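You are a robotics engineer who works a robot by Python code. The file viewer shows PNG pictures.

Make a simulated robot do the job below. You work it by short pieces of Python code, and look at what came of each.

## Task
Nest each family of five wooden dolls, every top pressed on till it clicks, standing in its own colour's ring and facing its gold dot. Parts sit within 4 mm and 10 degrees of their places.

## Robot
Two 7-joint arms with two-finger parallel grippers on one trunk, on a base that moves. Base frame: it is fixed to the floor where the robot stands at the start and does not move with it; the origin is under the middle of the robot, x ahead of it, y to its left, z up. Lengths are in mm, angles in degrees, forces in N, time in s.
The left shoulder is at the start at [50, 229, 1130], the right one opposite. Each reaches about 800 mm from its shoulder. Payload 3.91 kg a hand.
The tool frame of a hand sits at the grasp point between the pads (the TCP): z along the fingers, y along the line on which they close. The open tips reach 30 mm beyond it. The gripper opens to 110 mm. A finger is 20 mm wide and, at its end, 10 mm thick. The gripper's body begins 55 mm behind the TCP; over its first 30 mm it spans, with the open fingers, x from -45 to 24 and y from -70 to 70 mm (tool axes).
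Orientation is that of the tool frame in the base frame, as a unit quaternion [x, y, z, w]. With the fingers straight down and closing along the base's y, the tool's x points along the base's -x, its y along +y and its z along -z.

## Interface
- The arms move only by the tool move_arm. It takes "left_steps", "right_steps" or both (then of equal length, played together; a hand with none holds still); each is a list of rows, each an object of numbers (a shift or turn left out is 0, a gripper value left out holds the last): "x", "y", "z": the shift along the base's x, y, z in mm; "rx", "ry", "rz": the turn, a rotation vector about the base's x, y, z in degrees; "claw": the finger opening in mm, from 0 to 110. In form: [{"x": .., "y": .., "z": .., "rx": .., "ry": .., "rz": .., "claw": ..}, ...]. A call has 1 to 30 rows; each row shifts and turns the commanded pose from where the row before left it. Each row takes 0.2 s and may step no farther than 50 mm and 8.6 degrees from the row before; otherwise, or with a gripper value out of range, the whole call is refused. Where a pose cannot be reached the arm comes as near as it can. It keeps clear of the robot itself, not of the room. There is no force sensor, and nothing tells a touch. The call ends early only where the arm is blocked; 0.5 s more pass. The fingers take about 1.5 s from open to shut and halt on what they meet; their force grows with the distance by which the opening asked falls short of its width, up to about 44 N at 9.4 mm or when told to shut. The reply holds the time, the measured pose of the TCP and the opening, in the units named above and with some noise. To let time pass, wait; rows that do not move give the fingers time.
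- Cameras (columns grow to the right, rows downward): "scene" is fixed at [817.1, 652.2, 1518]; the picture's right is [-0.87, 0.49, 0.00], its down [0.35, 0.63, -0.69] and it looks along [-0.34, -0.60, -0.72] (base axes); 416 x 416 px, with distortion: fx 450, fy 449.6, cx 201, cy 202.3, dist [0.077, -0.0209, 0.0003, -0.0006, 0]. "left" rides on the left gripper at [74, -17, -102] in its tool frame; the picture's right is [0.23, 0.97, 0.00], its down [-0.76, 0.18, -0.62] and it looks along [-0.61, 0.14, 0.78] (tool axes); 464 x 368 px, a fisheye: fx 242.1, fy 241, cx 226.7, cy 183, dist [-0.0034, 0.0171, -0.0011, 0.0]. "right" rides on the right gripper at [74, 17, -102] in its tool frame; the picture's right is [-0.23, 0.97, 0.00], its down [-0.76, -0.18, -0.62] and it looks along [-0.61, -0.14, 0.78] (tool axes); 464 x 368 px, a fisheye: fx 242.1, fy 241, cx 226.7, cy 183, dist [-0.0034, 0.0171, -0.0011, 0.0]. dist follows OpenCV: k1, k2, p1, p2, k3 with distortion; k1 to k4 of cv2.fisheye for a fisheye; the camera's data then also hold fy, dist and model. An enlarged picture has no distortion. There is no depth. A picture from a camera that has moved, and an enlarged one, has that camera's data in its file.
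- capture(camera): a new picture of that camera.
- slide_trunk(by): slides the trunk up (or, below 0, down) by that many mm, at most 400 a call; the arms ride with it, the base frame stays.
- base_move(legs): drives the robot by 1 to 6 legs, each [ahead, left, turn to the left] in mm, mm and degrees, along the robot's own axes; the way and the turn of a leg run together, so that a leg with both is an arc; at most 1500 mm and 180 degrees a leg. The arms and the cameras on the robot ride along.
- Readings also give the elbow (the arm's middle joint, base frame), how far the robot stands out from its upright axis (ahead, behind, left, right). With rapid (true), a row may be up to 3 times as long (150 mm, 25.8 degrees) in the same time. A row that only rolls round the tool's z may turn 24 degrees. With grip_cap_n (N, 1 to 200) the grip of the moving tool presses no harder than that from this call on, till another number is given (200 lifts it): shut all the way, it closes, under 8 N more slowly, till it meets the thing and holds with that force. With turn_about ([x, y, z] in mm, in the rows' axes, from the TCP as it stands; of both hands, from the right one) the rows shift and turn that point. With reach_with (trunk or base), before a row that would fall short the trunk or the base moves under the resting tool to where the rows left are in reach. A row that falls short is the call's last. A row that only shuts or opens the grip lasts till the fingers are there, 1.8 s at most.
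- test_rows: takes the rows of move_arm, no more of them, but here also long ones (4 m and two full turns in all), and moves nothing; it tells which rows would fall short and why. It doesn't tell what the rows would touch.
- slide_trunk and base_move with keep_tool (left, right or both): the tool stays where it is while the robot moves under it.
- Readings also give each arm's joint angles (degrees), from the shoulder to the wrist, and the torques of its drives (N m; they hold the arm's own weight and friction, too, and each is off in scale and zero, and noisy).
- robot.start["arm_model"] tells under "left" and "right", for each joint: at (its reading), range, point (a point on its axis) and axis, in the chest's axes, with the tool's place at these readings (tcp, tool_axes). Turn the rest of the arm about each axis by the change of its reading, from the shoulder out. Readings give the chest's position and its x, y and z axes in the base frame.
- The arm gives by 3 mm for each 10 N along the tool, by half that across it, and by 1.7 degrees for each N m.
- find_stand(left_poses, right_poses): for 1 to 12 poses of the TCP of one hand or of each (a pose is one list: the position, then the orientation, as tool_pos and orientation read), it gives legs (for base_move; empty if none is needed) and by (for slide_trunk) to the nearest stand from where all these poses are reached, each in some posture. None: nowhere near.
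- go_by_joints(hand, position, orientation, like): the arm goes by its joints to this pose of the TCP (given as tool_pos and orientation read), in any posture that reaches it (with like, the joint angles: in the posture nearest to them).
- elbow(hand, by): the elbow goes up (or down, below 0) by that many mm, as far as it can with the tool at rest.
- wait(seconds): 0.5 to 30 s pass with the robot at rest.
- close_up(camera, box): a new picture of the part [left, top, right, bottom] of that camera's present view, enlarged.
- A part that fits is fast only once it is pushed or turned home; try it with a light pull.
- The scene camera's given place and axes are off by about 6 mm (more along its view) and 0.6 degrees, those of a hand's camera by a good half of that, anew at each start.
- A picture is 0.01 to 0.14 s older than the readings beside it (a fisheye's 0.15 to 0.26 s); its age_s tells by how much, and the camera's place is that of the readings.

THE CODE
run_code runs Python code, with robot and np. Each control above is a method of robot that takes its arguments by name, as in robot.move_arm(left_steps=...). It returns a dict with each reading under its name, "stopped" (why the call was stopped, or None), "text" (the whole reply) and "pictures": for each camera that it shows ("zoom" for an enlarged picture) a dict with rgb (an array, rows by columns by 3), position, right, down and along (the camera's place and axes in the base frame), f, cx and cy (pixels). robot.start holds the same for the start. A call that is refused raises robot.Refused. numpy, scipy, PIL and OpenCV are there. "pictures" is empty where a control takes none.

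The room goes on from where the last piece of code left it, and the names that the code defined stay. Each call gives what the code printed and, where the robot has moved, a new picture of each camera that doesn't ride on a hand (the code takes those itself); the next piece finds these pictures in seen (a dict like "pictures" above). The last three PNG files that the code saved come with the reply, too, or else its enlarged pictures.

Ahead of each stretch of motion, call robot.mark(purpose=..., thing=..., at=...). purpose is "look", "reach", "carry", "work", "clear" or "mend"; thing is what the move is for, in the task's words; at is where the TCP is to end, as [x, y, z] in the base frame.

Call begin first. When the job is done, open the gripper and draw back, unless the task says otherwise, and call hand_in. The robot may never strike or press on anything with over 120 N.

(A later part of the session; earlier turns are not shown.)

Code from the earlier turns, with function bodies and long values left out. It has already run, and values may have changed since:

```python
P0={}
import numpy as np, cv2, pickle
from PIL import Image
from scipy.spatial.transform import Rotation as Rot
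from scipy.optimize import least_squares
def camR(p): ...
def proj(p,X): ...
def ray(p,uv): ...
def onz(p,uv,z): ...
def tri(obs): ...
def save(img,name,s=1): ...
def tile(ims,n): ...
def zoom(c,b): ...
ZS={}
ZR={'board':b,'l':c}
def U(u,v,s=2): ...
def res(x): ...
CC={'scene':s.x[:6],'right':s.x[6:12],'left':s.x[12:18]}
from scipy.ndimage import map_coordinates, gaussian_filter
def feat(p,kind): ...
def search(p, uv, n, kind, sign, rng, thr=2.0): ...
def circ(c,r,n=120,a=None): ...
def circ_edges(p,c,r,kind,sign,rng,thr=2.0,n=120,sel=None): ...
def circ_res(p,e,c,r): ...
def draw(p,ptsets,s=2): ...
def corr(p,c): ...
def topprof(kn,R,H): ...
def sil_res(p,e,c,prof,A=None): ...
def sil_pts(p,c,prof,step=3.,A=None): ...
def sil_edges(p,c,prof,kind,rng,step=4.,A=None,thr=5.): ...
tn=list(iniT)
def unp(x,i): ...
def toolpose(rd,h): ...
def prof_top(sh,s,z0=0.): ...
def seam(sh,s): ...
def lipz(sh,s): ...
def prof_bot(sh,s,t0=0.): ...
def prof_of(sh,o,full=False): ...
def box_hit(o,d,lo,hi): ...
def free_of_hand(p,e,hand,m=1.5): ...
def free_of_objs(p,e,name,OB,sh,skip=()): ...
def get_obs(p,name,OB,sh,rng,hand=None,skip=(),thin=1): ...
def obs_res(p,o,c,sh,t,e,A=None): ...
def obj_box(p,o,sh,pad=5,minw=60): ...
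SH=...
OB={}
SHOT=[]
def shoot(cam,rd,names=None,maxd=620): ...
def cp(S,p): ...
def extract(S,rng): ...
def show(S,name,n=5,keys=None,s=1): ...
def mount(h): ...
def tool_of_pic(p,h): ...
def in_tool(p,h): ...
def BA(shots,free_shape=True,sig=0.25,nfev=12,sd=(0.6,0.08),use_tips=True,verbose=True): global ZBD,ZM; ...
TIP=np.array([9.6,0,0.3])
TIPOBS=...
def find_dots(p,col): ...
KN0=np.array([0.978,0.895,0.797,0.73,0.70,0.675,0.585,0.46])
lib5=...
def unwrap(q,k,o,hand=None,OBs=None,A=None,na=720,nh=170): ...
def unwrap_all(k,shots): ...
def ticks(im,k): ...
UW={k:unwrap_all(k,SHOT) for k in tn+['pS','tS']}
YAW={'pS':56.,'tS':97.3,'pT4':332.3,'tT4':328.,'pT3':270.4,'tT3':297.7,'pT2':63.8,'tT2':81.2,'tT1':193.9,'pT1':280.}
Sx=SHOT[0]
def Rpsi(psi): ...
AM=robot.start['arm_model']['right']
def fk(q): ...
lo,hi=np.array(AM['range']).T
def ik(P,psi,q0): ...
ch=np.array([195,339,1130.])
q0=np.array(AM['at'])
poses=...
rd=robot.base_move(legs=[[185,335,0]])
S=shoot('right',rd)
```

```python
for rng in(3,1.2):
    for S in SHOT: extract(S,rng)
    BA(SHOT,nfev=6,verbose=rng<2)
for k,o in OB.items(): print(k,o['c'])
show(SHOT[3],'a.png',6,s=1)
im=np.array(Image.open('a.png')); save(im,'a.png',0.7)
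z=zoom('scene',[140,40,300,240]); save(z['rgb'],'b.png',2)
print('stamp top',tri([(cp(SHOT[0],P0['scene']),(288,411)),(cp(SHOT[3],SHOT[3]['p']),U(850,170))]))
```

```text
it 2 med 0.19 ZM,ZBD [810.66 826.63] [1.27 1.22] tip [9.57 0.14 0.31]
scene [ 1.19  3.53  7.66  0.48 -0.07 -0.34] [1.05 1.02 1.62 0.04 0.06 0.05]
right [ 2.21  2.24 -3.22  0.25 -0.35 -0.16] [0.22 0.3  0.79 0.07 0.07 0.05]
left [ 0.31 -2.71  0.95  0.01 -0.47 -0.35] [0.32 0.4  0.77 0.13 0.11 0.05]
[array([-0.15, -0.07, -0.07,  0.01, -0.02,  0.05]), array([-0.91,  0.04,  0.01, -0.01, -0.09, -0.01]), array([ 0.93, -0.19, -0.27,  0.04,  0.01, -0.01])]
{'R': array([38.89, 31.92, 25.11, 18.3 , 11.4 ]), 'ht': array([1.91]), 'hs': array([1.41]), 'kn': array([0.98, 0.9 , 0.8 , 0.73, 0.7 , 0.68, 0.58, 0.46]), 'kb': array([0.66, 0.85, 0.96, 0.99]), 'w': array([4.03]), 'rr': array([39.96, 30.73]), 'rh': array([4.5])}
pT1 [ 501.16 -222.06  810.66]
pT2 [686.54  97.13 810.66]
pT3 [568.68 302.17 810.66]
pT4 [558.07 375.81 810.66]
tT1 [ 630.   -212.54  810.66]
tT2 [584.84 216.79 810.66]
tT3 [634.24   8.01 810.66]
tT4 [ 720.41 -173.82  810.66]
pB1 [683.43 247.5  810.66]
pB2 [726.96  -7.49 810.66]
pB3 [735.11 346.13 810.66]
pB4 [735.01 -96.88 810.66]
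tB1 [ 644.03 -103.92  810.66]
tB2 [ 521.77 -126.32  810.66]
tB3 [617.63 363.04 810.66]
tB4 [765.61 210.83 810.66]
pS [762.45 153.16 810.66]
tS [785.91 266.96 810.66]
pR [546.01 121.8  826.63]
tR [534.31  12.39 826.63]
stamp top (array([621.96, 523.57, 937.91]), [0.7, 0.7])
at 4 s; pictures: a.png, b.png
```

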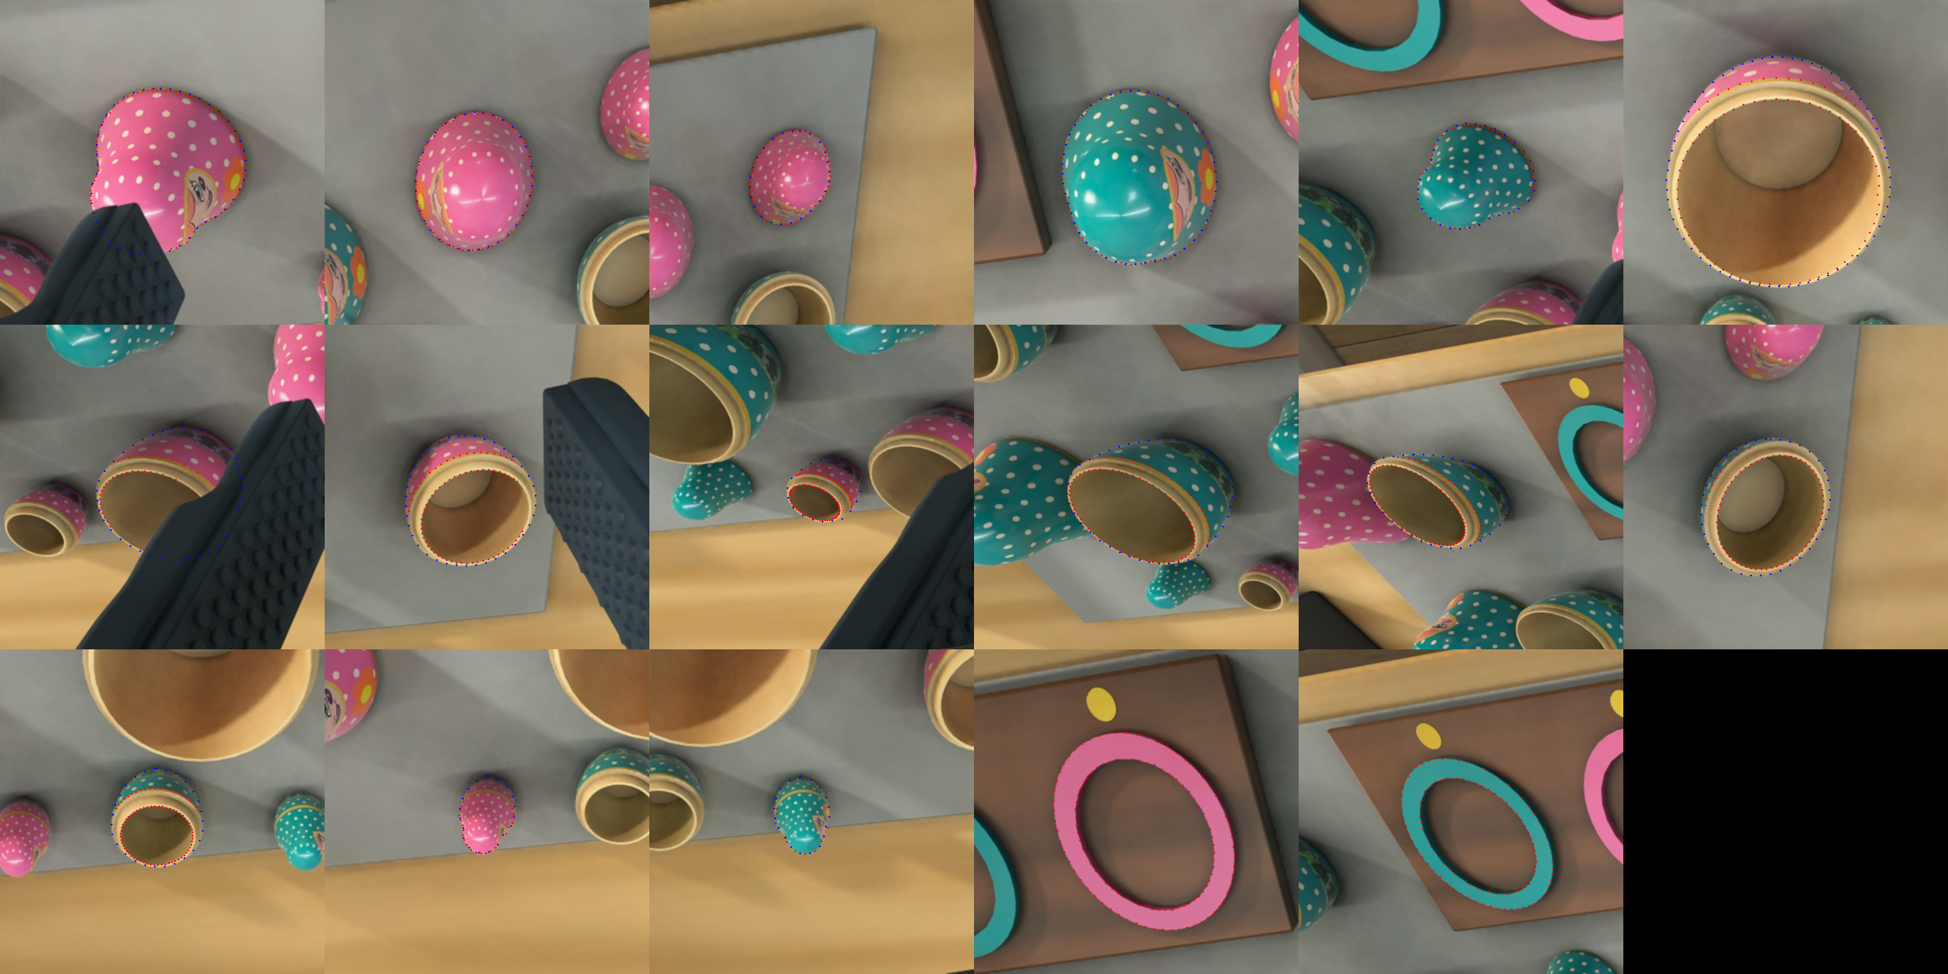

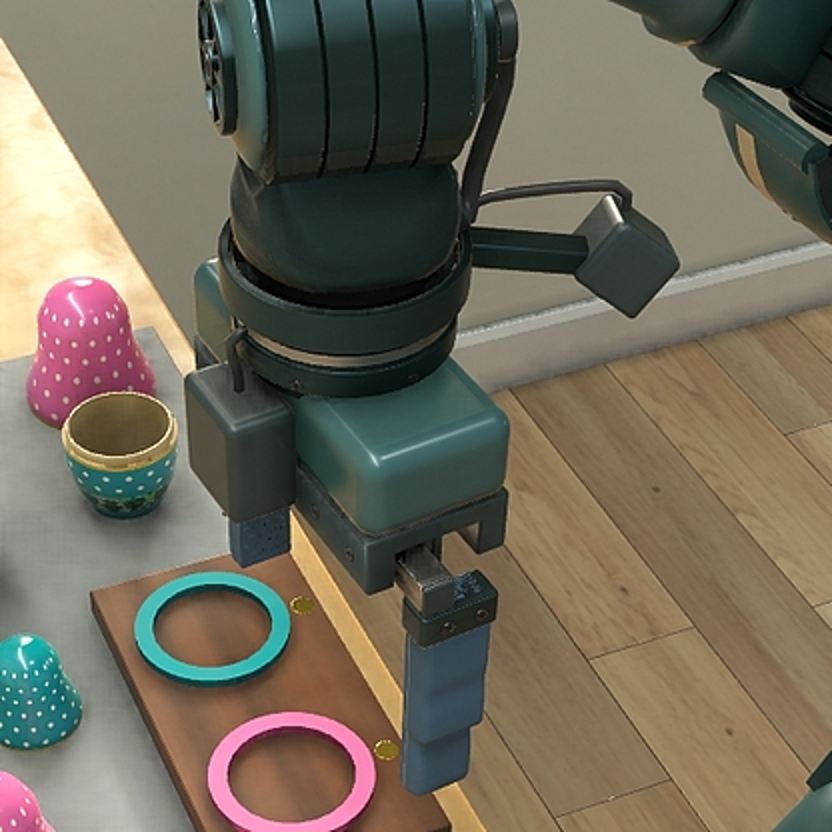

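```python
lib6='''
def Rpsi(psi): return Rot.from_euler('z',psi,degrees=True)*Rot.from_quat([0,1,0,0])
def boxpts(lo,hi,st):
    g=[np.linspace(a,b,max(2,int((b-a)/st)+2)) for a,b in zip(lo,hi)]; P=np.stack(np.meshgrid(*g),-1).reshape(-1,3)
    return P[((P==lo)|(P==hi)).any(1)]
BODY=np.r_[boxpts(np.array([-45,-70,-60.]),np.array([24,70,-55.]),10),boxpts(np.array([60,-8,-130.]),np.array([110,45,-88.]),15)]
def handpts(g):
    f=np.r_[boxpts(np.array([-10,g/2,4.]),np.array([10,g/2+10,30.]),6),boxpts(np.array([-12,g/2,-55.]),np.array([12,g/2+18,4.]),10)]
    return np.r_[f,f*[1,-1,1],BODY]
EXTRA=[(np.array([622,524,800.]),(np.array([25,25,8,8.]),np.array([0,40,60,142.]))),(np.array([585,-385,800.]),(np.array([75,75,75,75.]),np.array([0,25,50,75.])))]
def clearance(W,skip=()):
    best=(1e9,None)
    L=[(k,o['c'],(np.array([41.,41]),np.array([0,5.])) if o['k']=='R' else prof_of(SH,o,True)) for k,o in OB.items() if k not in skip and not o.get('hid')]+[('extra',c,p) for c,p in EXTRA]
    for k,c,(r,h) in L:
        if len(r)>20: r=np.r_[r[::4],r[-1]];h=np.r_[h[::4],h[-1]]
        rho=np.linalg.norm(W[:,:2]-c[:2],axis=1); m=rho<r.max()+60
        if not m.any(): continue
        d=np.hypot(np.clip(rho[m,None]-r[None],0,None),W[m,2:3]-c[2]-h[None]).min()
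        if d<best[0]: best=(round(float(d),1),k)
    return best
def path(A,Bp,zc=None,up=0.,down=0.,rad=45.):
    # polyline A, over A, over B, B with rounded corners; the first `up` and last `down` mm are straight up/down
    A=np.array(A,float);Bp=np.array(Bp,float); zc=max(A[2]+up,Bp[2]+down) if zc is None else max(zc,A[2]+up,Bp[2]+down)
    D=np.linalg.norm((Bp-A)[:2]); u=np.r_[(Bp-A)[:2]/max(D,1e-6),0]; A1=np.r_[A[:2],zc];B1=np.r_[Bp[:2],zc]
    t=np.linspace(0,1,40)[:,None]; bez=lambda a,b,c:(1-t)**2*a+2*t*(1-t)*b+t*t*c
    rh=min(rad,D/2); a0=A+[0,0,up]; b0=Bp+[0,0,down]
    ra=min(D/2,max(rh,(zc-a0[2])*rad/45)); rb=min(D/2,max(rh,(zc-b0[2])*rad/45))
    P=np.r_[A+(a0-A)*t,bez(a0,A1,A1+u*ra),A1+u*ra+(B1-u*rb-A1-u*ra)*t,bez(B1-u*rb,B1,b0),b0+(Bp-b0)*t]
    return P
def timed(P,dpsi,up=0.,down=0.,v=200.,acc=420.,w=42.,v1=0.):
    s=np.r_[0,np.cumsum(np.linalg.norm(np.diff(P,axis=0),axis=1))]; L=s[-1]; ss=np.linspace(0,L,600)
    Q=np.stack([np.interp(ss,s,P[:,i]) for i in range(3)],1)
    f=np.clip((ss-up)/max(L-up-down,1e-6),0,1); e=0.12
    g=np.cumsum(np.clip(np.minimum(f,1-f)/e,0,1)); g=g/max(g[-1],1e-9); ps=dpsi*g
    ds=L/599; vm=np.minimum(v,w*ds/np.maximum(np.abs(np.gradient(ps)),1e-9))
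    vm[0]=8;vm[-1]=8
    for i in range(1,600): vm[i]=min(vm[i],np.sqrt(vm[i-1]**2+2*acc*ds))
    for i in range(598,-1,-1): vm[i]=min(vm[i],np.sqrt(vm[i+1]**2+2*acc*0.6*ds))
    T=np.r_[0,np.cumsum(ds*2/(vm[1:]+vm[:-1]))]; n=max(2,int(np.ceil(T[-1]/0.2))); tt=np.linspace(0,T[-1],n+1)
    return np.stack([np.interp(tt,T,Q[:,i]) for i in range(3)]+[np.interp(tt,T,ps)],1)
def rows_of(Q,claw=None,claw_at=0):
    R=[]
    for i,d in enumerate(np.diff(Q,axis=0)):
        r={'x':float(d[0]),'y':float(d[1]),'z':float(d[2]),'rz':float(d[3])}
        if claw is not None and i>=claw_at: r['claw']=float(claw)
        R.append(r)
    return R
def check(Q,psi0,g,held=None,skip=(),hskip=()):
    best=(1e9,None,0);bh=(1e9,None,0); H=handpts(g)
    for i in range(2*len(Q)-1):
        q=(Q[i//2]+Q[(i+1)//2])/2; Rt=Rpsi(psi0+q[3]).as_matrix()
        c=clearance(H@Rt.T+q[:3],skip)
        if c[0]<best[0]: best=(*c,i/2)
        if held is not None:
            o,dz=held; r,h=prof_of(SH,o,True); W=np.concatenate([circ(q[:3]+[0,0,hh-dz],rr,24) for rr,hh in zip(r[:60:8],h[:60:8])])
            c=clearance(W,tuple(skip)+tuple(hskip))
            if c[0]<bh[0]: bh=(*c,i/2)
    return best,bh
LOG=[]
def run(rows,**kw):
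    global rd,CMD,PSI
    assert len(rows)<=30,len(rows)
    rd=robot.move_arm(right_steps=rows,**kw)
    for r in rows: CMD=CMD+[r.get('x',0),r.get('y',0),r.get('z',0)]; PSI+=r.get('rz',0)
    t,Rt=toolpose(rd,'right'); er=np.degrees(Rot.from_matrix(Rt@Rpsi(PSI).as_matrix().T).as_rotvec())
    p=rd['pictures'].get('right'); 
    LOG.append((CMD.copy(),PSI,t,er,rd['right_finger_gap'],rd['right_joint torques'],rd['right_joint angles']))
    print('t',rd['time_s'],'stopped',rd['stopped'],'cmd',CMD,round(PSI,1),'read-cmd',t-CMD,'rot',er,'gap',rd['right_finger_gap'],'q',rd['right_joint angles'],'tq',rd['right_joint torques'])
    return rd
'''
open('lib6.py','w').write(lib6); exec(lib6)
# floors
for k in['pB1','pB3','tB3','tB4']:
    o=OB[k]; R=SH['R'][o['s']-1]; x=np.array([4.,0.6*R]); lip=o['c']+[0,0,lipz(SH,o['s'])]
    for rng in(6,3):
        E=[]
        for S in(SHOT[0],SHOT[3]):
            q=cp(S,S['pics'][k]); e=circ_edges(q,o['c']+[0,0,x[0]],x[1],'lum',-1,rng,thr=0.8); e=e[circ_res(q,e,lip,R-4)<-1.5]; E.append((q,e))
        s=least_squares(lambda x:np.concatenate([circ_res(q,e,o['c']+[0,0,x[0]],x[1]) for q,e in E]),x,loss='cauchy',f_scale=0.2); x=s.x
    print(k,'floor',x,[len(e) for q,e in E],np.median(abs(s.fun)))
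def tipsh(s): return 1.12*SH['R'][s-1]      # finger tips above the seam
CMD=np.array([597.8,262.4,1091.2]); PSI=-0.15
o=OB['tS']; hov=o['c']+[0,0,38+15+30]
Q=timed(path(CMD,hov,down=10,rad=150),-130-PSI,down=10); print(len(Q),check(Q,PSI,34))
print(robot.test_rows(right_steps=rows_of(Q)+[{'z':-24}])['text'])
```

```text
pB1 floor [ 3.52 24.42] [44, 64] 0.08017132478729665
pB3 floor [ 3.46 15.12] [51, 42] 0.02145955790982174
tB3 floor [ 3.57 15.06] [48, 66] 0.0303042525419202
tB4 floor [ 3.5  10.61] [31, 28] 0.031103756463046427
20 ((20.1, 'tS', 19.0), (1000000000.0, None, 0))
every row is in reach
at 4 s; pictures: scene
```

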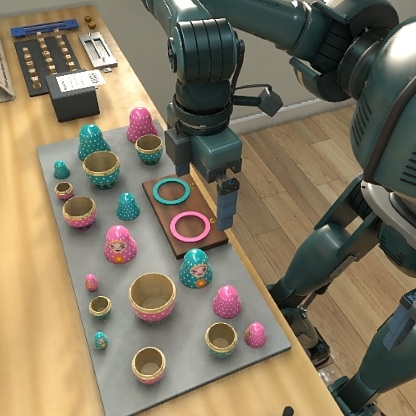

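```python
FLOOR=3.5
run(rows_of(Q,claw=32,claw_at=2))
print(rd['pictures'].keys())
S=shoot('right',rd,maxd=420); SHOT.append(S); print(list(S['pics'])); print(tool_of_pic(S['p'],'right')[0]-CMD)
extract(S,3); show(S,'a.png',4); save(S['p']['rgb'],'b.png',2)
def tipzoom(gap):
    p=in_tool(P0['right'],'right'); q=corr(p,CC['right']); u=proj(q,[[0,0,30]])[0]; w=max(40,gap*0.9+22)
    return zoom('right',[u[0]-w,u[1]-w,u[0]+w,u[1]+w])
def tipdraw(z,gap,s=2):
    a,b,c=TIP; X=np.array([[sx*a,sy*(gap/2+b),30-c] for sx in(1,-1) for sy in(1,-1)]); u=proj(corr(in_tool(z,'right'),CC['right']),X); print(u*2)
    return draw(z,[(u,(255,255,0))],s)
TZ=tipzoom(32); save(tipdraw(TZ,rd['right_finger_gap']),'c.png')
```

```text
t 7.7 stopped None cmd [785.91 266.96 893.66] -130.0 read-cmd [ 0.49 -1.46 -0.66] rot [-0.15  0.06  0.16] gap 32.0 q [92.4, 4.0, -108.8, 45.4, -75.0, 78.7, -10.9] tq [17.42, 0.23, 4.14, -2.26, -0.03, 0.04, -0.06]
dict_keys([])
['pT4', 'pB3', 'tB3', 'tB4', 'tS']
[ 0.42 -1.13 -1.18]
[[657.01 323.78]
 [217.1  417.72]
 [702.06 553.57]
 [292.2  634.07]]
at 8 s; pictures: scene, a.png, b.png, c.png
```

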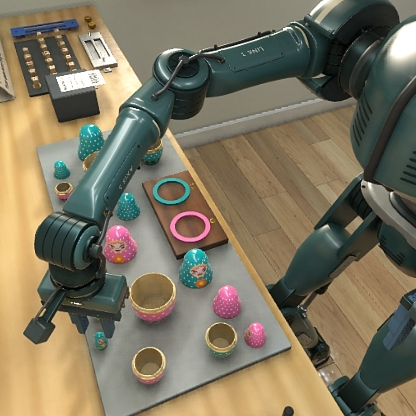

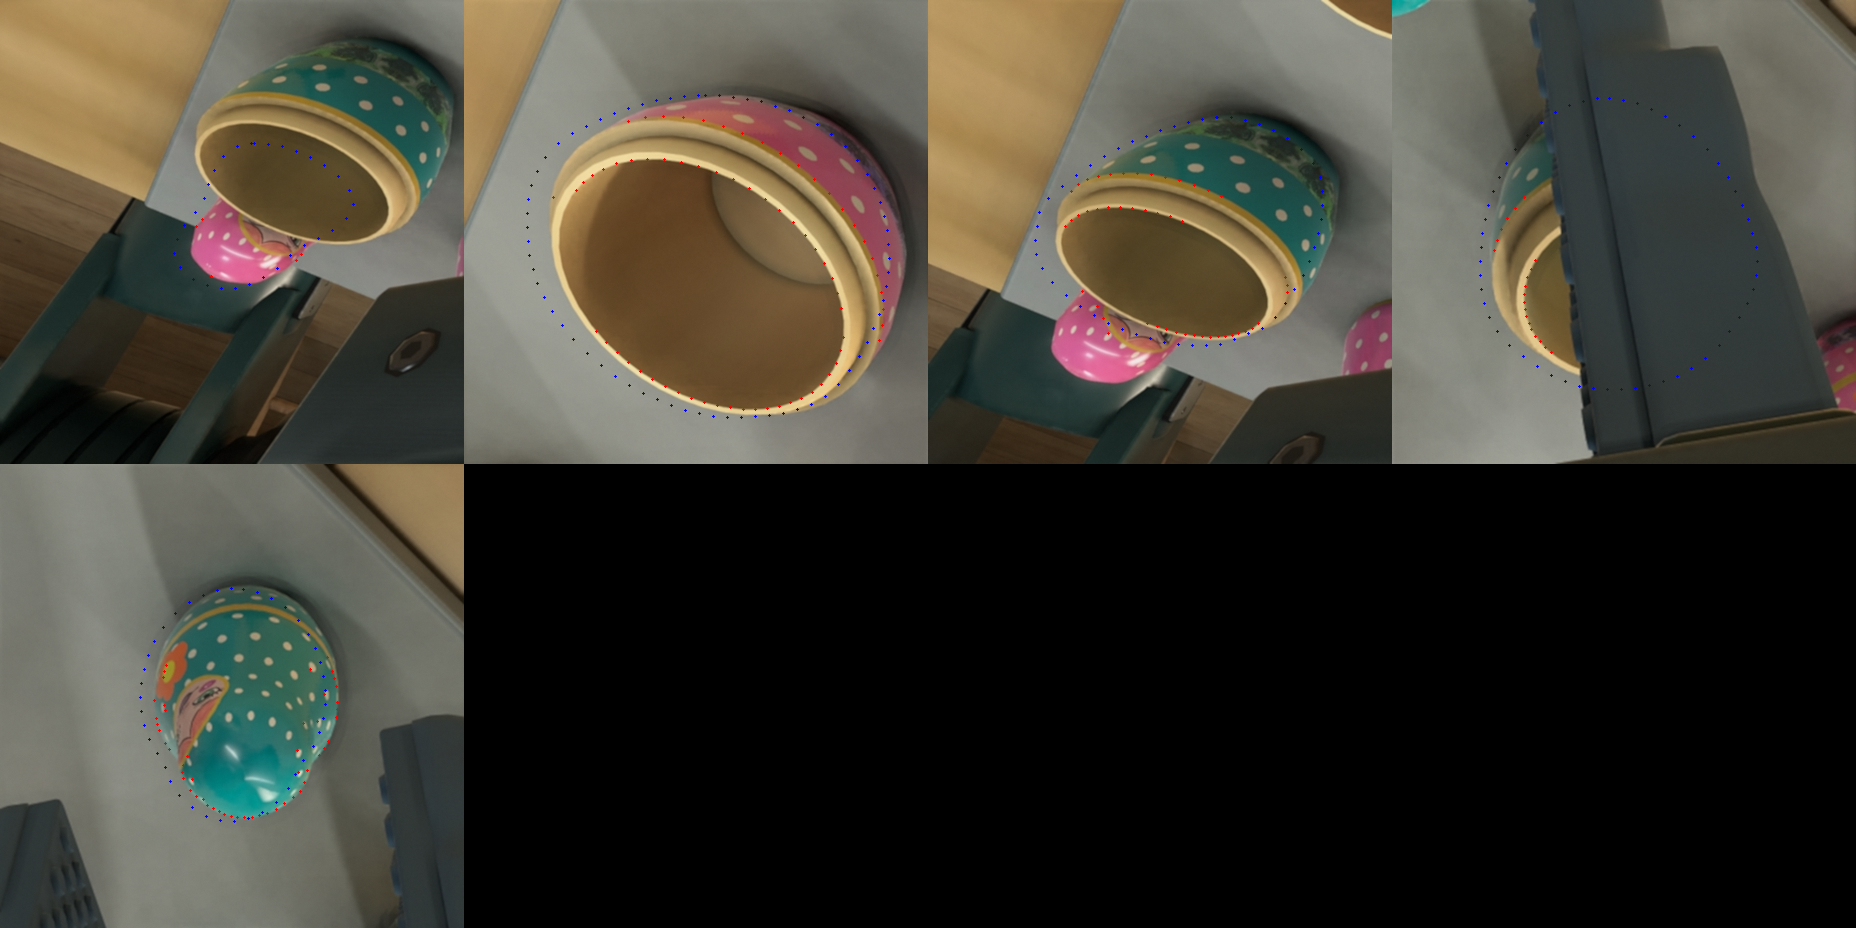

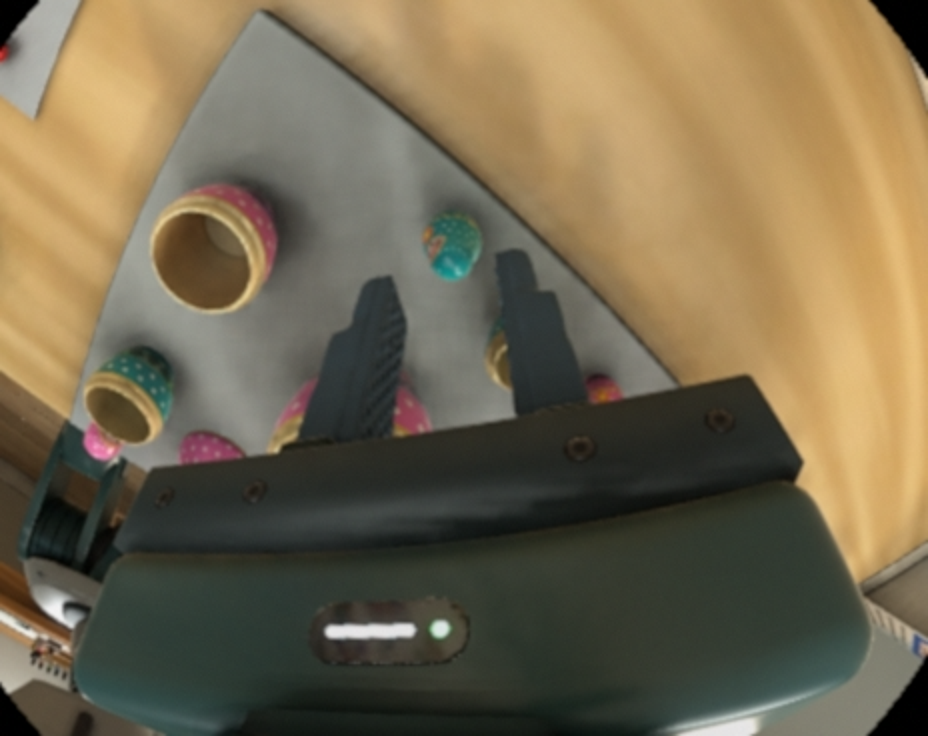

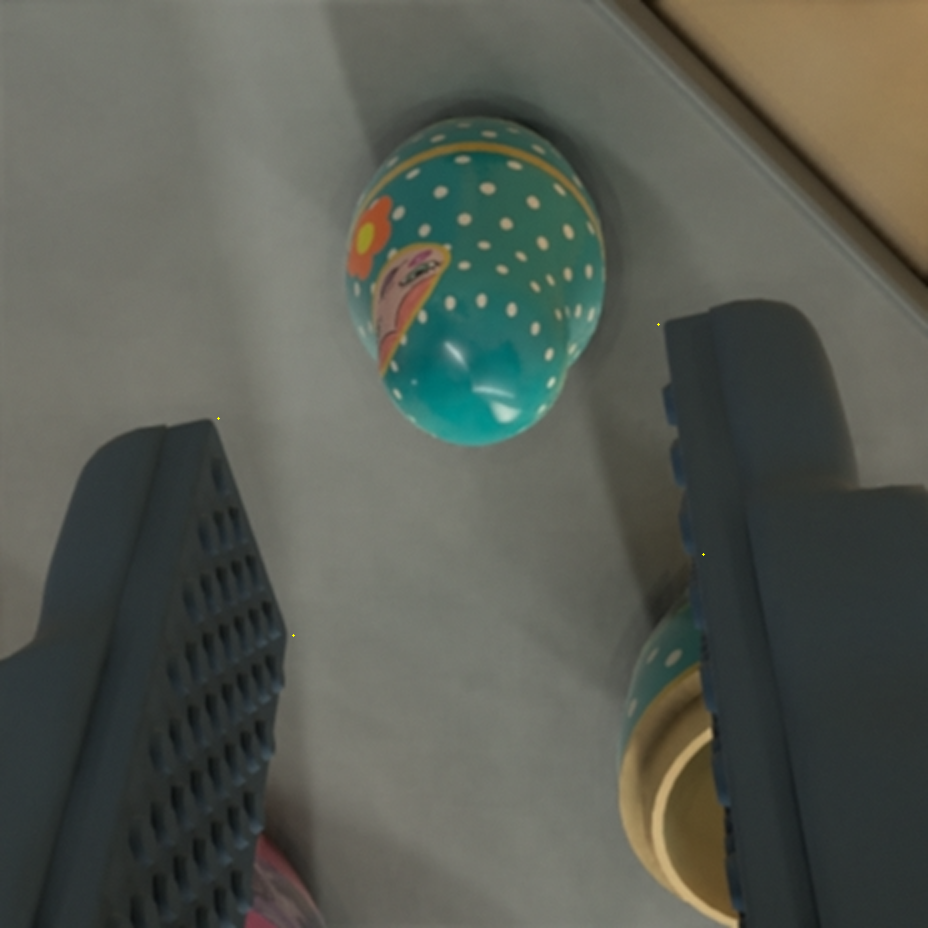

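```python
TIPOBS.append(('right',TZ,32.,[(1,1,U(664,322)),(1,-1,U(211,418)),(-1,-1,U(287,636))]))
lib5=lib5.replace("[9.6,0,0.3])/[0.5,0.3,0.3]","[9.7,0.5,0.2])/[0.5,0.5,0.2]"); open('lib5.py','w').write(lib5); exec(lib5)
S=SHOT[4]; S['pics'].pop('pT4')
for rng in(5,2.5,1.2):
    for S in (SHOT if rng<2 else SHOT[4:]): extract(S,rng)
    BA(SHOT,nfev=8,verbose=rng<2)
for k,o in OB.items(): print(k,o['c'])
show(SHOT[4],'a.png',4)
def true_tool(S):
    return tool_of_pic(corr(S['p'],S['d']),'right')
print(true_tool(SHOT[4])[0]-CMD)
```

```text
it 1 med 0.19 ZM,ZBD [810.3 826.4] [0.64 0.61] tip [9.7  0.81 0.19]
scene [ 1.08  3.16  5.61  0.48 -0.05 -0.31] [0.79 0.69 0.96 0.03 0.05 0.05]
right [ 2.38  2.48 -4.97  0.24 -0.41 -0.14] [0.18 0.23 0.38 0.07 0.06 0.05]
left [ 0.24 -2.4  -0.73  0.06 -0.44 -0.33] [0.32 0.37 0.35 0.13 0.1  0.05]
[array([-0.86, -0.28,  0.19,  0.05, -0.06,  0.05]), array([-0.86, -0.1 ,  0.17,  0.01, -0.09,  0.01]), array([ 0.71, -0.29,  0.56,  0.03,  0.03, -0.  ]), array([-0.88,  0.44, -1.23, -0.04, -0.1 ,  0.02])]
{'R': array([39.01, 32.02, 25.19, 18.35, 11.43]), 'ht': array([1.91]), 'hs': array([1.41]), 'kn': array([0.98, 0.9 , 0.8 , 0.73, 0.7 , 0.68, 0.58, 0.45]), 'kb': array([0.66, 0.85, 0.96, 0.99]), 'w': array([4.03]), 'rr': array([40.08, 30.82]), 'rh': array([4.5])}
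pT1 [ 500.26 -223.65  810.3 ]
pT2 [686.47  96.45 810.3 ]
pT3 [568.37 302.19 810.3 ]
pT4 [557.79 376.07 810.3 ]
tT1 [ 629.53 -214.22  810.3 ]
tT2 [584.53 216.55 810.3 ]
tT3 [633.95   7.11 810.3 ]
tT4 [ 720.27 -175.36  810.3 ]
pB1 [683.43 247.3  810.3 ]
pB2 [726.93  -8.49 810.3 ]
pB3 [735.34 346.18 810.3 ]
pB4 [734.95 -98.18 810.3 ]
tB1 [ 643.7  -105.14  810.3 ]
tB2 [ 521.06 -127.52  810.3 ]
tB3 [617.52 363.22 810.3 ]
tB4 [765.85 210.47 810.3 ]
pS [762.64 152.61 810.3 ]
tS [786.18 266.68 810.3 ]
pR [545.53 121.34 826.4 ]
tR [533.71  11.62 826.4 ]
[ 0.05 -0.03  0.1 ]
at 8 s; pictures: a.png
```

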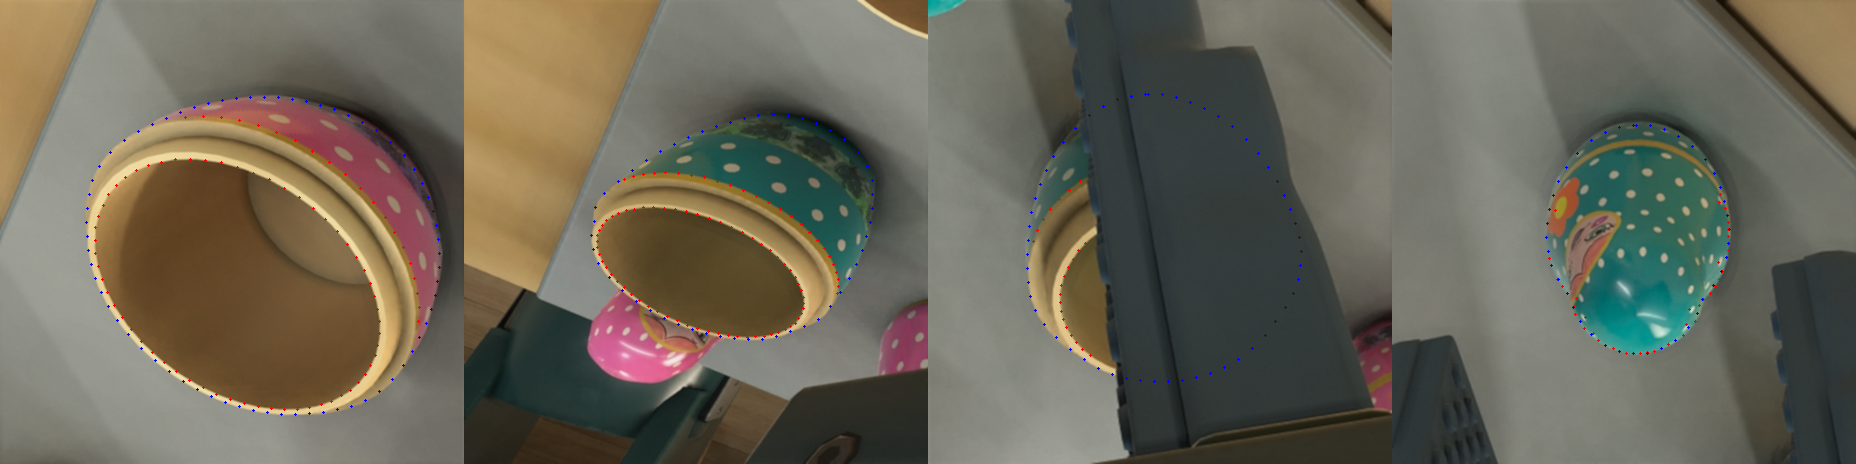

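```python
def rot_err(S): return np.degrees(Rot.from_matrix(true_tool(S)[1]@Rpsi(PSI).as_matrix().T).as_rotvec())
print(rot_err(SHOT[4]))
def down_rows(d,lat_first=0.5,v=60.):
    # a short straight-down move; the sideways part is done in its first half
    d=np.array(d,float); n=max(2,int(np.ceil(abs(d[2])/(v*0.2)*1.5))); t=np.linspace(0,1,n+1); f=t*t*(3-2*t); g=np.clip(f/lat_first,0,1)
    return rows_of(np.stack([d[0]*g,d[1]*g,d[2]*f,0*f],1))
o=OB['tS']; GH=29.4
tgt=o['c']+[0,0,GH+30]; off=true_tool(SHOT[4])[0]-CMD
run(down_rows(tgt-off-CMD)+[{'claw':0}],grip_cap_n=20)
TZ2=tipzoom(20); save(tipdraw(TZ2,rd['right_finger_gap']),'c.png')
z=zoom('scene',obj_box(cp(SHOT[0],P0['scene']),OB['tS'],SH,minw=64)); save(z['rgb'],'b.png',2)
```

```text
[-0.19  0.17  0.08]
t 10.4 stopped None cmd [786.13 266.71 869.6 ] -130.0 read-cmd [ 0.87  0.79 -0.3 ] rot [-0.15  0.06  0.31] gap 14.7 q [89.8, 3.0, -109.4, 43.4, -75.9, 76.9, -11.6] tq [17.77, 0.49, 4.03, -2.26, 0.0, 0.08, -0.01]
[[567.04 302.33]
 [284.6  362.79]
 [635.45 593.69]
 [372.31 645.47]]
at 10 s; pictures: scene, c.png, b.png
```

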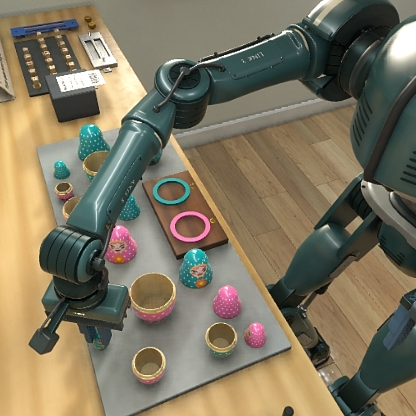

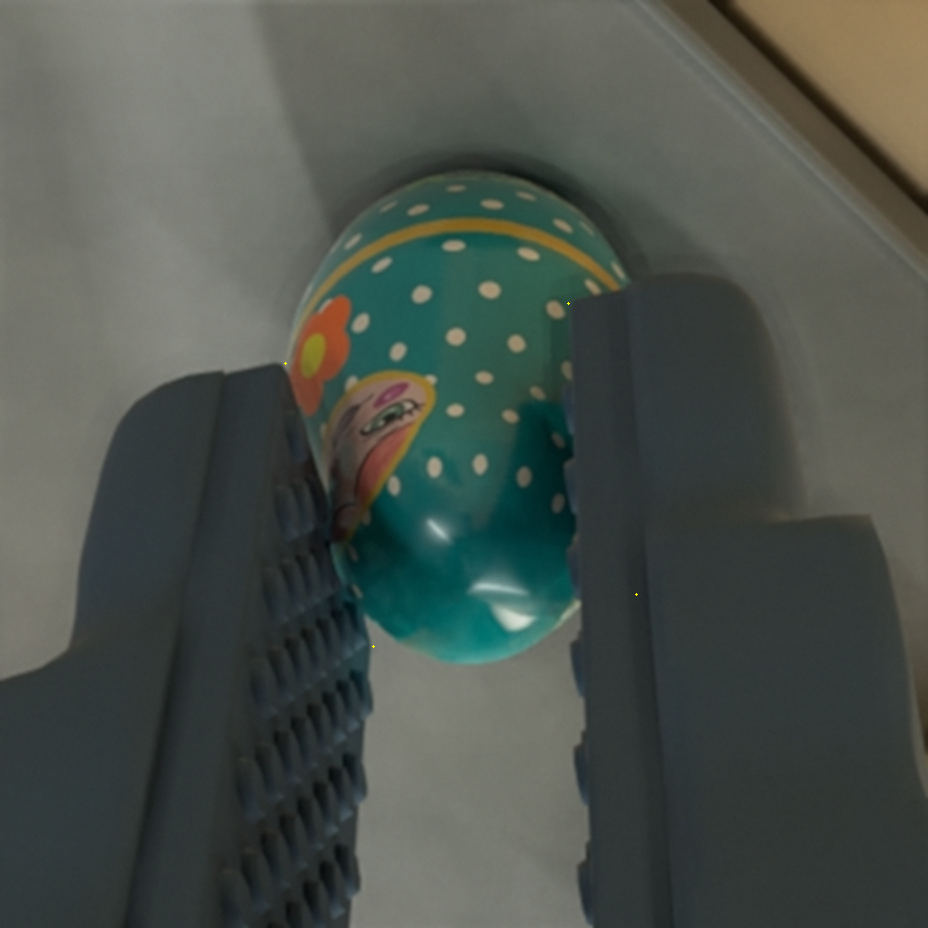

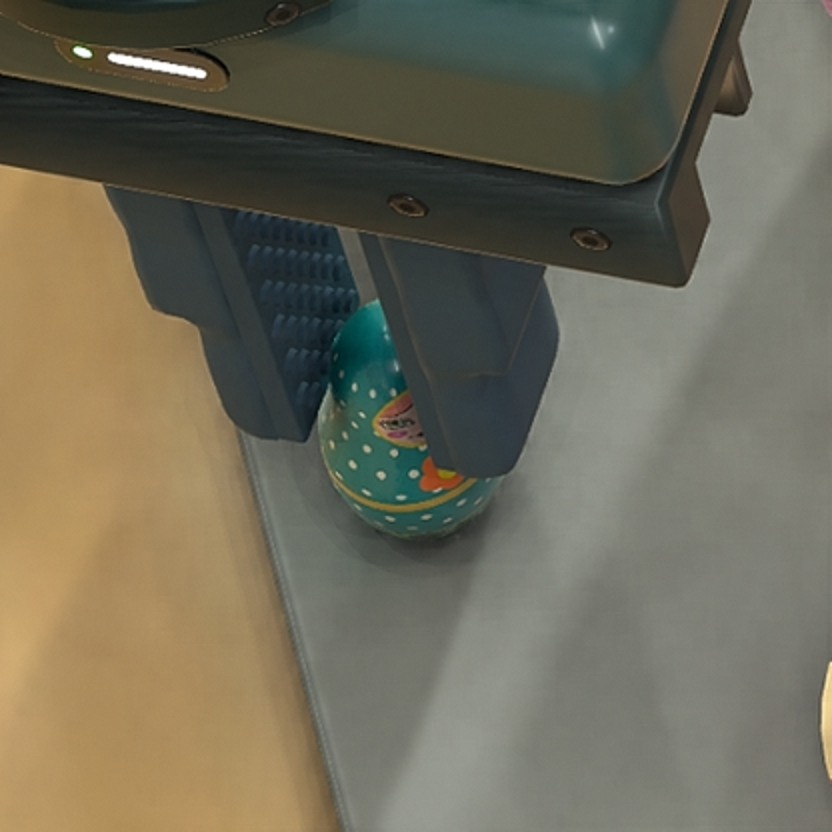

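```python
lib7='''
from scipy import ndimage as ndi
def find_dots(p,col,dpx=10):
    a=p['rgb'].astype(float); ch=a[...,1] if col=='p' else a[...,0]; ch=gaussian_filter(ch,0.6)
    k=int(dpx*1.9)|1; k=max(k,9); bg=ndi.grey_opening(ch,size=(k,k)); d=ch-bg
    mx=ndi.maximum_filter(d,k//2*2-3); lab,n=ndi.label((d>18)&(d>0.5*mx)); out=[]
    for i,sl in enumerate(ndi.find_objects(lab)):
        m=lab[sl]==i+1
        if max(4,0.08*dpx**2)<=m.sum()<=1.6*dpx**2+15 and m.mean()>0.45:
            w=d[sl]*m; cy,cx=ndi.center_of_mass(w); c=a[sl][m].mean(0)
            if c[2]>0.6*c[0]: out.append((cx+sl[1].start,cy+sl[0].start))
    return np.array(out).reshape(-1,2)
def dot_model(s,rows=None):
    rows=DOTR if rows is None else rows; R=SH['R'][s-1]; X=[];N=[]; r,h=topprof(SH['kn'],1,SH['ht'][0]); sl=np.gradient(r,h)
    for i,(hh,rr) in enumerate(rows):
        a=np.radians(np.arange(16)*22.5+(11.25 if i%2==0 else 0)); m=-np.interp(hh,h,sl)
        X.append(np.stack([rr*R*np.cos(a),rr*R*np.sin(a),np.full(16,hh*R)],1)); N.append(np.stack([np.cos(a),np.sin(a),np.full(16,m)],1)/np.hypot(1,m))
    X=np.concatenate(X);N=np.concatenate(N); az=abs(np.degrees(np.arctan2(X[:,1],X[:,0]))); row=np.repeat(np.arange(6),16)
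    ok=~(((row>=2)&(row<=4)&(az<50)&~((row==2)&(az>25)))|((row<=1)&(az<15))|((row==5)&(az<10)))
    return X,N,ok
def Aof(yaw,tilt): return Rot.from_rotvec(np.radians([tilt[0],tilt[1],0])).as_matrix()@Rot.from_euler('z',yaw,degrees=True).as_matrix()
def match_dots(q,col,s,c,A,hand,tol,e=None):
    X,N,ok=dot_model(s); W=X@A.T+c; V=q['position']-W; D=np.linalg.norm(V,axis=1); w=((N@A.T)*V).sum(1)/D
    pxmm=q['f']/((W-q['position'])@q['along']).mean()
    if e is None: e=find_dots(q,col,0.1*SH['R'][s-1]*pxmm)
    uv=proj(q,W); ok=ok&(w>0.22)&free_of_hand(q,uv,hand,0.5); I=np.nonzero(ok)[0]
    if len(e)==0 or len(I)==0: return I[:0],np.zeros((0,2)),e,pxmm
    d=np.linalg.norm(uv[I,None]-e[None],axis=2); j=d.argmin(1); m=(d.min(1)<tol*pxmm)&(d.argmin(0)[j]==np.arange(len(I)))
    return I[m],e[j[m]],e,pxmm
def fit_top(views,col,s,c,yaw,tilt=(0,0),stilt=5.,sz=5.,tols=(0.13,0.08,0.04),others=None):
    # c: centre of the top's rim (the seam).  views: [(picture, hand)]
    R=SH['R'][s-1]; x0=np.r_[c,yaw,tilt]; x=x0.copy(); X=dot_model(s)[0]; E=[None]*len(views); pr=prof_top(SH,s)
    for tol in tols:
        M=[]
        for i,(q,hand) in enumerate(views):
            A=Aof(x[3],x[4:]); I,uv,E[i],pm=match_dots(q,col,s,x[:3],A,hand,max(tol*R,0.6),E[i])
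            es=sil_edges(q,x[:3],pr,col,max(3,tol*R*pm*0.8),7.,A)
            if len(es):
                es=es[free_of_hand(q,es,hand)]
            if len(es): es=es[sil_res(q,es,x[:3],(pr[0][:8],pr[1][:8]),A)>sil_res(q,es,x[:3],pr,A)+0.3]
            M.append((q,I,uv,pm,es))
        def f(x):
            A=Aof(x[3],x[4:]); o=[]
            for q,I,uv,pm,es in M:
                if len(I): o.append(((proj(q,X[I]@A.T+x[:3])-uv)/pm/0.1).ravel())
                if len(es): o.append(sil_res(q,es,x[:3],pr,A)/0.3)
            o.append((x-x0)/[5,5,sz,10,stilt,stilt]); return np.concatenate(o)
        r=least_squares(f,x,loss='soft_l1' if tol>0.1 else 'cauchy',f_scale=1.5); x=r.x
    sd=np.sqrt(np.diag(np.linalg.inv(r.jac.T@r.jac+1e-9*np.eye(6))))
    ims=[draw(q,[(uv,(255,0,0)),(es,(255,255,0)),(sil_pts(q,x[:3],pr,14,Aof(x[3],x[4:]))[0],(0,0,255))],1) for q,I,uv,pm,es in M]
    return x,dict(sd=sd,n=[len(m[1]) for m in M],med=float(np.median(abs(r.fun))),ims=ims)
'''
open('lib7.py','w').write(lib7); exec(lib7)
DOTR=np.array([[.2,.985],[.51,.89],[.805,.775],[1.105,.71],[1.4,.685],[1.695,.56]])
YAW['pT1']=269.5
ks=[k for k in tn]
for it in range(2):
    MM=[]
    for S in SHOT[:4]:
        for k in ks:
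            if k in S['pics'] and S['cam']!='left':
                q=cp(S,S['pics'][k]); o=OB[k]; I,uv,e,pm=match_dots(q,k[0],o['s'],o['c'],Aof(YAW[k],(0,0)),S['hand'],0.06*SH['R'][o['s']-1]); MM.append((k,q,I,uv,pm))
    def f(x):
        o=[]
        for k,q,I,uv,pm in MM:
            if len(I): o.append(((proj(q,dot_model(OB[k]['s'],x[:12].reshape(6,2))[0][I]@Aof(x[12+ks.index(k)],(0,0)).T+OB[k]['c'])-uv)/pm).ravel())
        return np.concatenate(o)
    r=least_squares(f,np.r_[DOTR.ravel(),[YAW[k] for k in ks]],loss='cauchy',f_scale=0.15); DOTR=r.x[:12].reshape(6,2)
    for k,y in zip(ks,r.x[12:]): YAW[k]=float(y)
print((DOTR*1000).T,{k:round(v,1) for k,v in YAW.items()},np.median(abs(r.fun)),len(r.fun)//2)
def at_cmd(p,off=np.zeros(3),er=np.zeros(3)):
    # the hand camera's picture, placed by the commanded pose
    q=dict(p); m,Rm=mount('right'); Rt=Rot.from_rotvec(np.radians(er)).as_matrix()@Rpsi(PSI).as_matrix()
    q['position']=CMD+off+Rt@m; q['right'],q['down'],q['along']=Rm@Rt.T
    return corr(q,CC['right']),(CMD+off,Rt,rd['right_finger_gap'])
x,inf=fit_top([(cp(SHOT[4],SHOT[4]['pics']['tS']),SHOT[4]['hand'])],'t',5,OB['tS']['c']+[0,0,seam(SH,5)],YAW['tS']); print(x,inf['sd'],inf['n'],inf['med']); ims=inf['ims']
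x,inf=fit_top([at_cmd(TZ2,off,rot_err(SHOT[4]))],'t',5,OB['tS']['c']+[0,0,seam(SH,5)],YAW['tS']); print(x,inf['sd'],inf['n'],inf['med']); ims+=inf['ims']
save(tile(ims,2),'a.png',1.5)
```

```text
[[ 201.31  495.11  794.59 1092.22 1390.62 1689.07]
 [ 991.11  887.6   774.22  706.47  683.68  559.97]] {'pS': 56.0, 'tS': 97.3, 'pT4': 331.5, 'tT4': 328.0, 'pT3': 270.0, 'tT3': 297.4, 'pT2': 63.6, 'tT2': 81.2, 'tT1': 193.7, 'pT1': 269.0} 0.0615268485727066 711
[786.74 267.01 827.64  98.01  -0.05   0.04] [0.14 0.11 0.43 0.2  0.19 0.2 ] [33] 0.1407156822453458
[788.78 269.04 832.44 106.31   0.48   0.48] [0.72 0.51 2.01 1.49 0.84 1.04] [10] 0.8317780820826645
at 10 s; pictures: a.png
```

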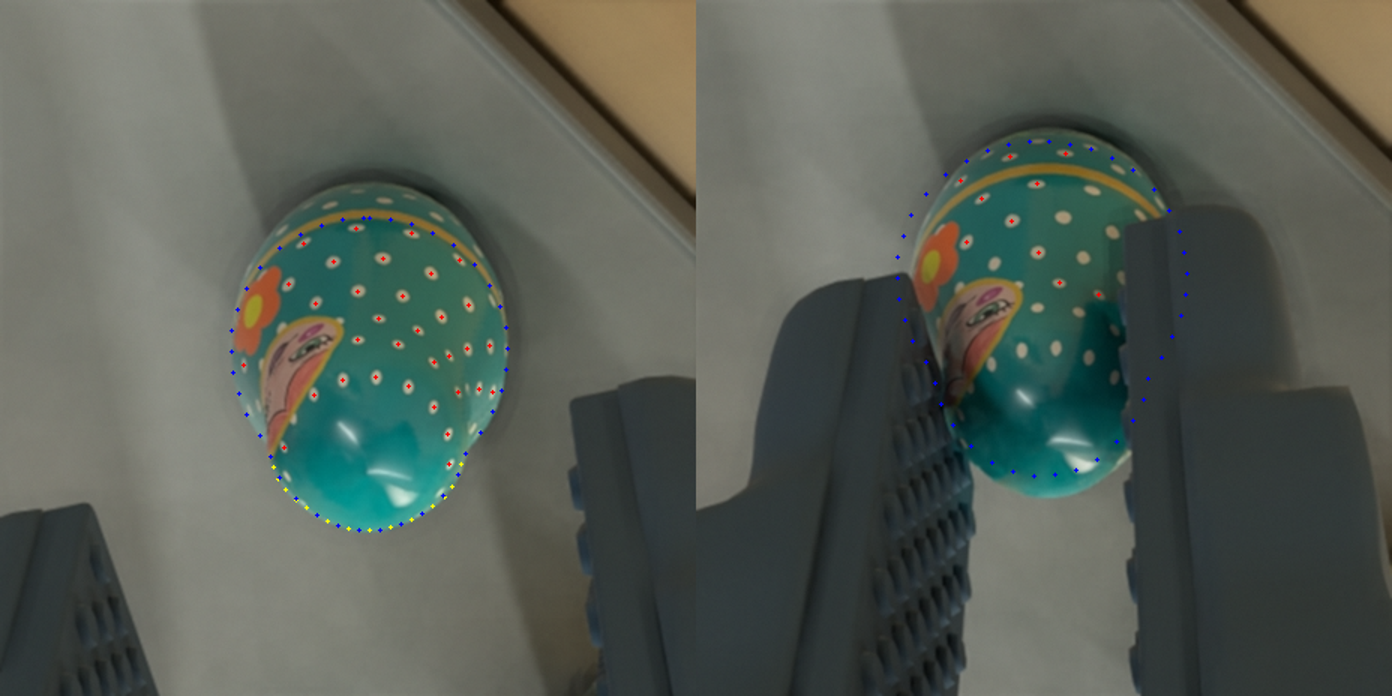

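```python
lib7+='''
def fit_top2(views,col,s,c,yaw,tilt=(0,0),span=0.3,**kw):
    R=SH['R'][s-1]; X,N,ok0=dot_model(s); q,hand=views[0]; pm=q['f']/((c+[0,0,R]-q['position'])@q['along'])
    e=find_dots(q,col,0.1*R*pm); H,W=q['rgb'].shape[:2]; D=np.ones((H,W),np.uint8)
    for u,v in e: D[int(round(v)),int(round(u))]=0
    D=np.exp(-0.5*(ndi.distance_transform_edt(D)/(0.035*R*pm))**2); cand=[]
    g=np.linspace(-span,span,21)*R
    for dy in(-8,-4,0,4,8):
      for tl in [(0,0),(4,0),(-4,0),(0,4),(0,-4)]:
        tl=np.add(tl,tilt); A=Aof(yaw+dy,tl); Wd=X@A.T+c; V=q['position']-Wd; ok=ok0&(((N@A.T)*V).sum(1)/np.linalg.norm(V,axis=1)>0.25); uv=proj(q,Wd[ok])
        p0=proj(q,c+[0,0,R])[0]; Jx=proj(q,c+[1,0,R])[0]-p0; Jy=proj(q,c+[0,1,R])[0]-p0
        G=np.stack(np.meshgrid(g,g),-1).reshape(-1,2); Q=uv[None]+(G[:,:1]*Jx+G[:,1:]*Jy)[:,None]
        sc=map_coordinates(D,[Q[...,1],Q[...,0]],order=1).sum(1)
        for i in np.argsort(-sc)[:2]: cand.append((sc[i],c+np.r_[G[i],0],yaw+dy,tl))
    cand.sort(key=lambda a:-a[0]); best=None; used=[]
    for sc,cc,yy,tl in cand:
        if any(np.linalg.norm(cc-u)<0.1*R for u in used): continue
        used.append(cc); x,inf=fit_top(views,col,s,cc,yy,tl,tols=(0.09,0.06,0.03),**kw); inf['score']=sum(inf['n'])/(1+inf['med'])
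        if best is None or inf['score']>best[1]['score']: best=(x,inf)
        if len(used)>=3: break
    return best
'''
open('lib7.py','w').write(lib7); exec(lib7)
x,inf=fit_top2([at_cmd(TZ2,off,rot_err(SHOT[4]))],'t',5,OB['tS']['c']+[0,0,seam(SH,5)],YAW['tS']); print(x,inf['sd'],inf['n'],inf['med']); ims=inf['ims']
x2,inf=fit_top2([(cp(SHOT[0],z),at_cmd(TZ2)[1])],'t',5,OB['tS']['c']+[0,0,seam(SH,5)],YAW['tS'],sz=0.3); print(x2,inf['sd'],inf['n'],inf['med']); ims+=inf['ims']
x2,inf=fit_top2([(cp(SHOT[0],SHOT[0]['pics']['tS']),None)],'t',5,OB['tS']['c']+[0,0,seam(SH,5)],YAW['tS'],sz=0.3); print(x2,inf['sd'],inf['n'],inf['med']); ims+=inf['ims']
save(tile(ims,3),'a.png',1.3)
S=shoot('right',rd,names=['pB3','tB3','tB4']); SHOT.append(S); extract(S,3)
def localize(S,rngs=(3,1.2),sd=(1.0,0.12)):
    for rng in rngs:
        extract(S,rng)
        def f(d):
            o=[d/np.array([sd[0]]*3+[sd[1]]*3)]
            for k,ob in S['obs'].items():
                q=corr(S['pics'][k],CC[S['cam']]+d); oo=S['OB'][k]
                r=np.concatenate([obs_res(q,oo,oo['c'],SH,t,e) for t,e in ob])/0.15
                o.append(np.sign(r)*np.sqrt(np.log1p(r*r))*np.sqrt(min(1,20/len(r))))
            return np.concatenate(o)
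        r=least_squares(f,S['d']); S['d']=r.x
    return true_tool(S)[0]-CMD,rot_err(S)
print(localize(S),list(S['obs']))
```

```text
[785.74 266.11 828.74  97.82   0.02  -0.07] [0.29 0.2  0.75 0.6  0.33 0.36] [17] 0.1629356492968931
[786.47 266.62 826.38  97.91   0.16  -0.02] [0.09 0.2  0.3  0.51 0.34 0.27] [15] 0.16011414000600305
[786.39 266.74 826.44  97.96   0.28  -0.04] [0.05 0.17 0.3  0.2  0.22 0.18] [33] 0.2746728472816491
(array([ 0.9 ,  0.72, -1.52]), array([-0.23,  0.1 ,  0.23])) ['pB3', 'tB3']
at 10 s; pictures: a.png
```

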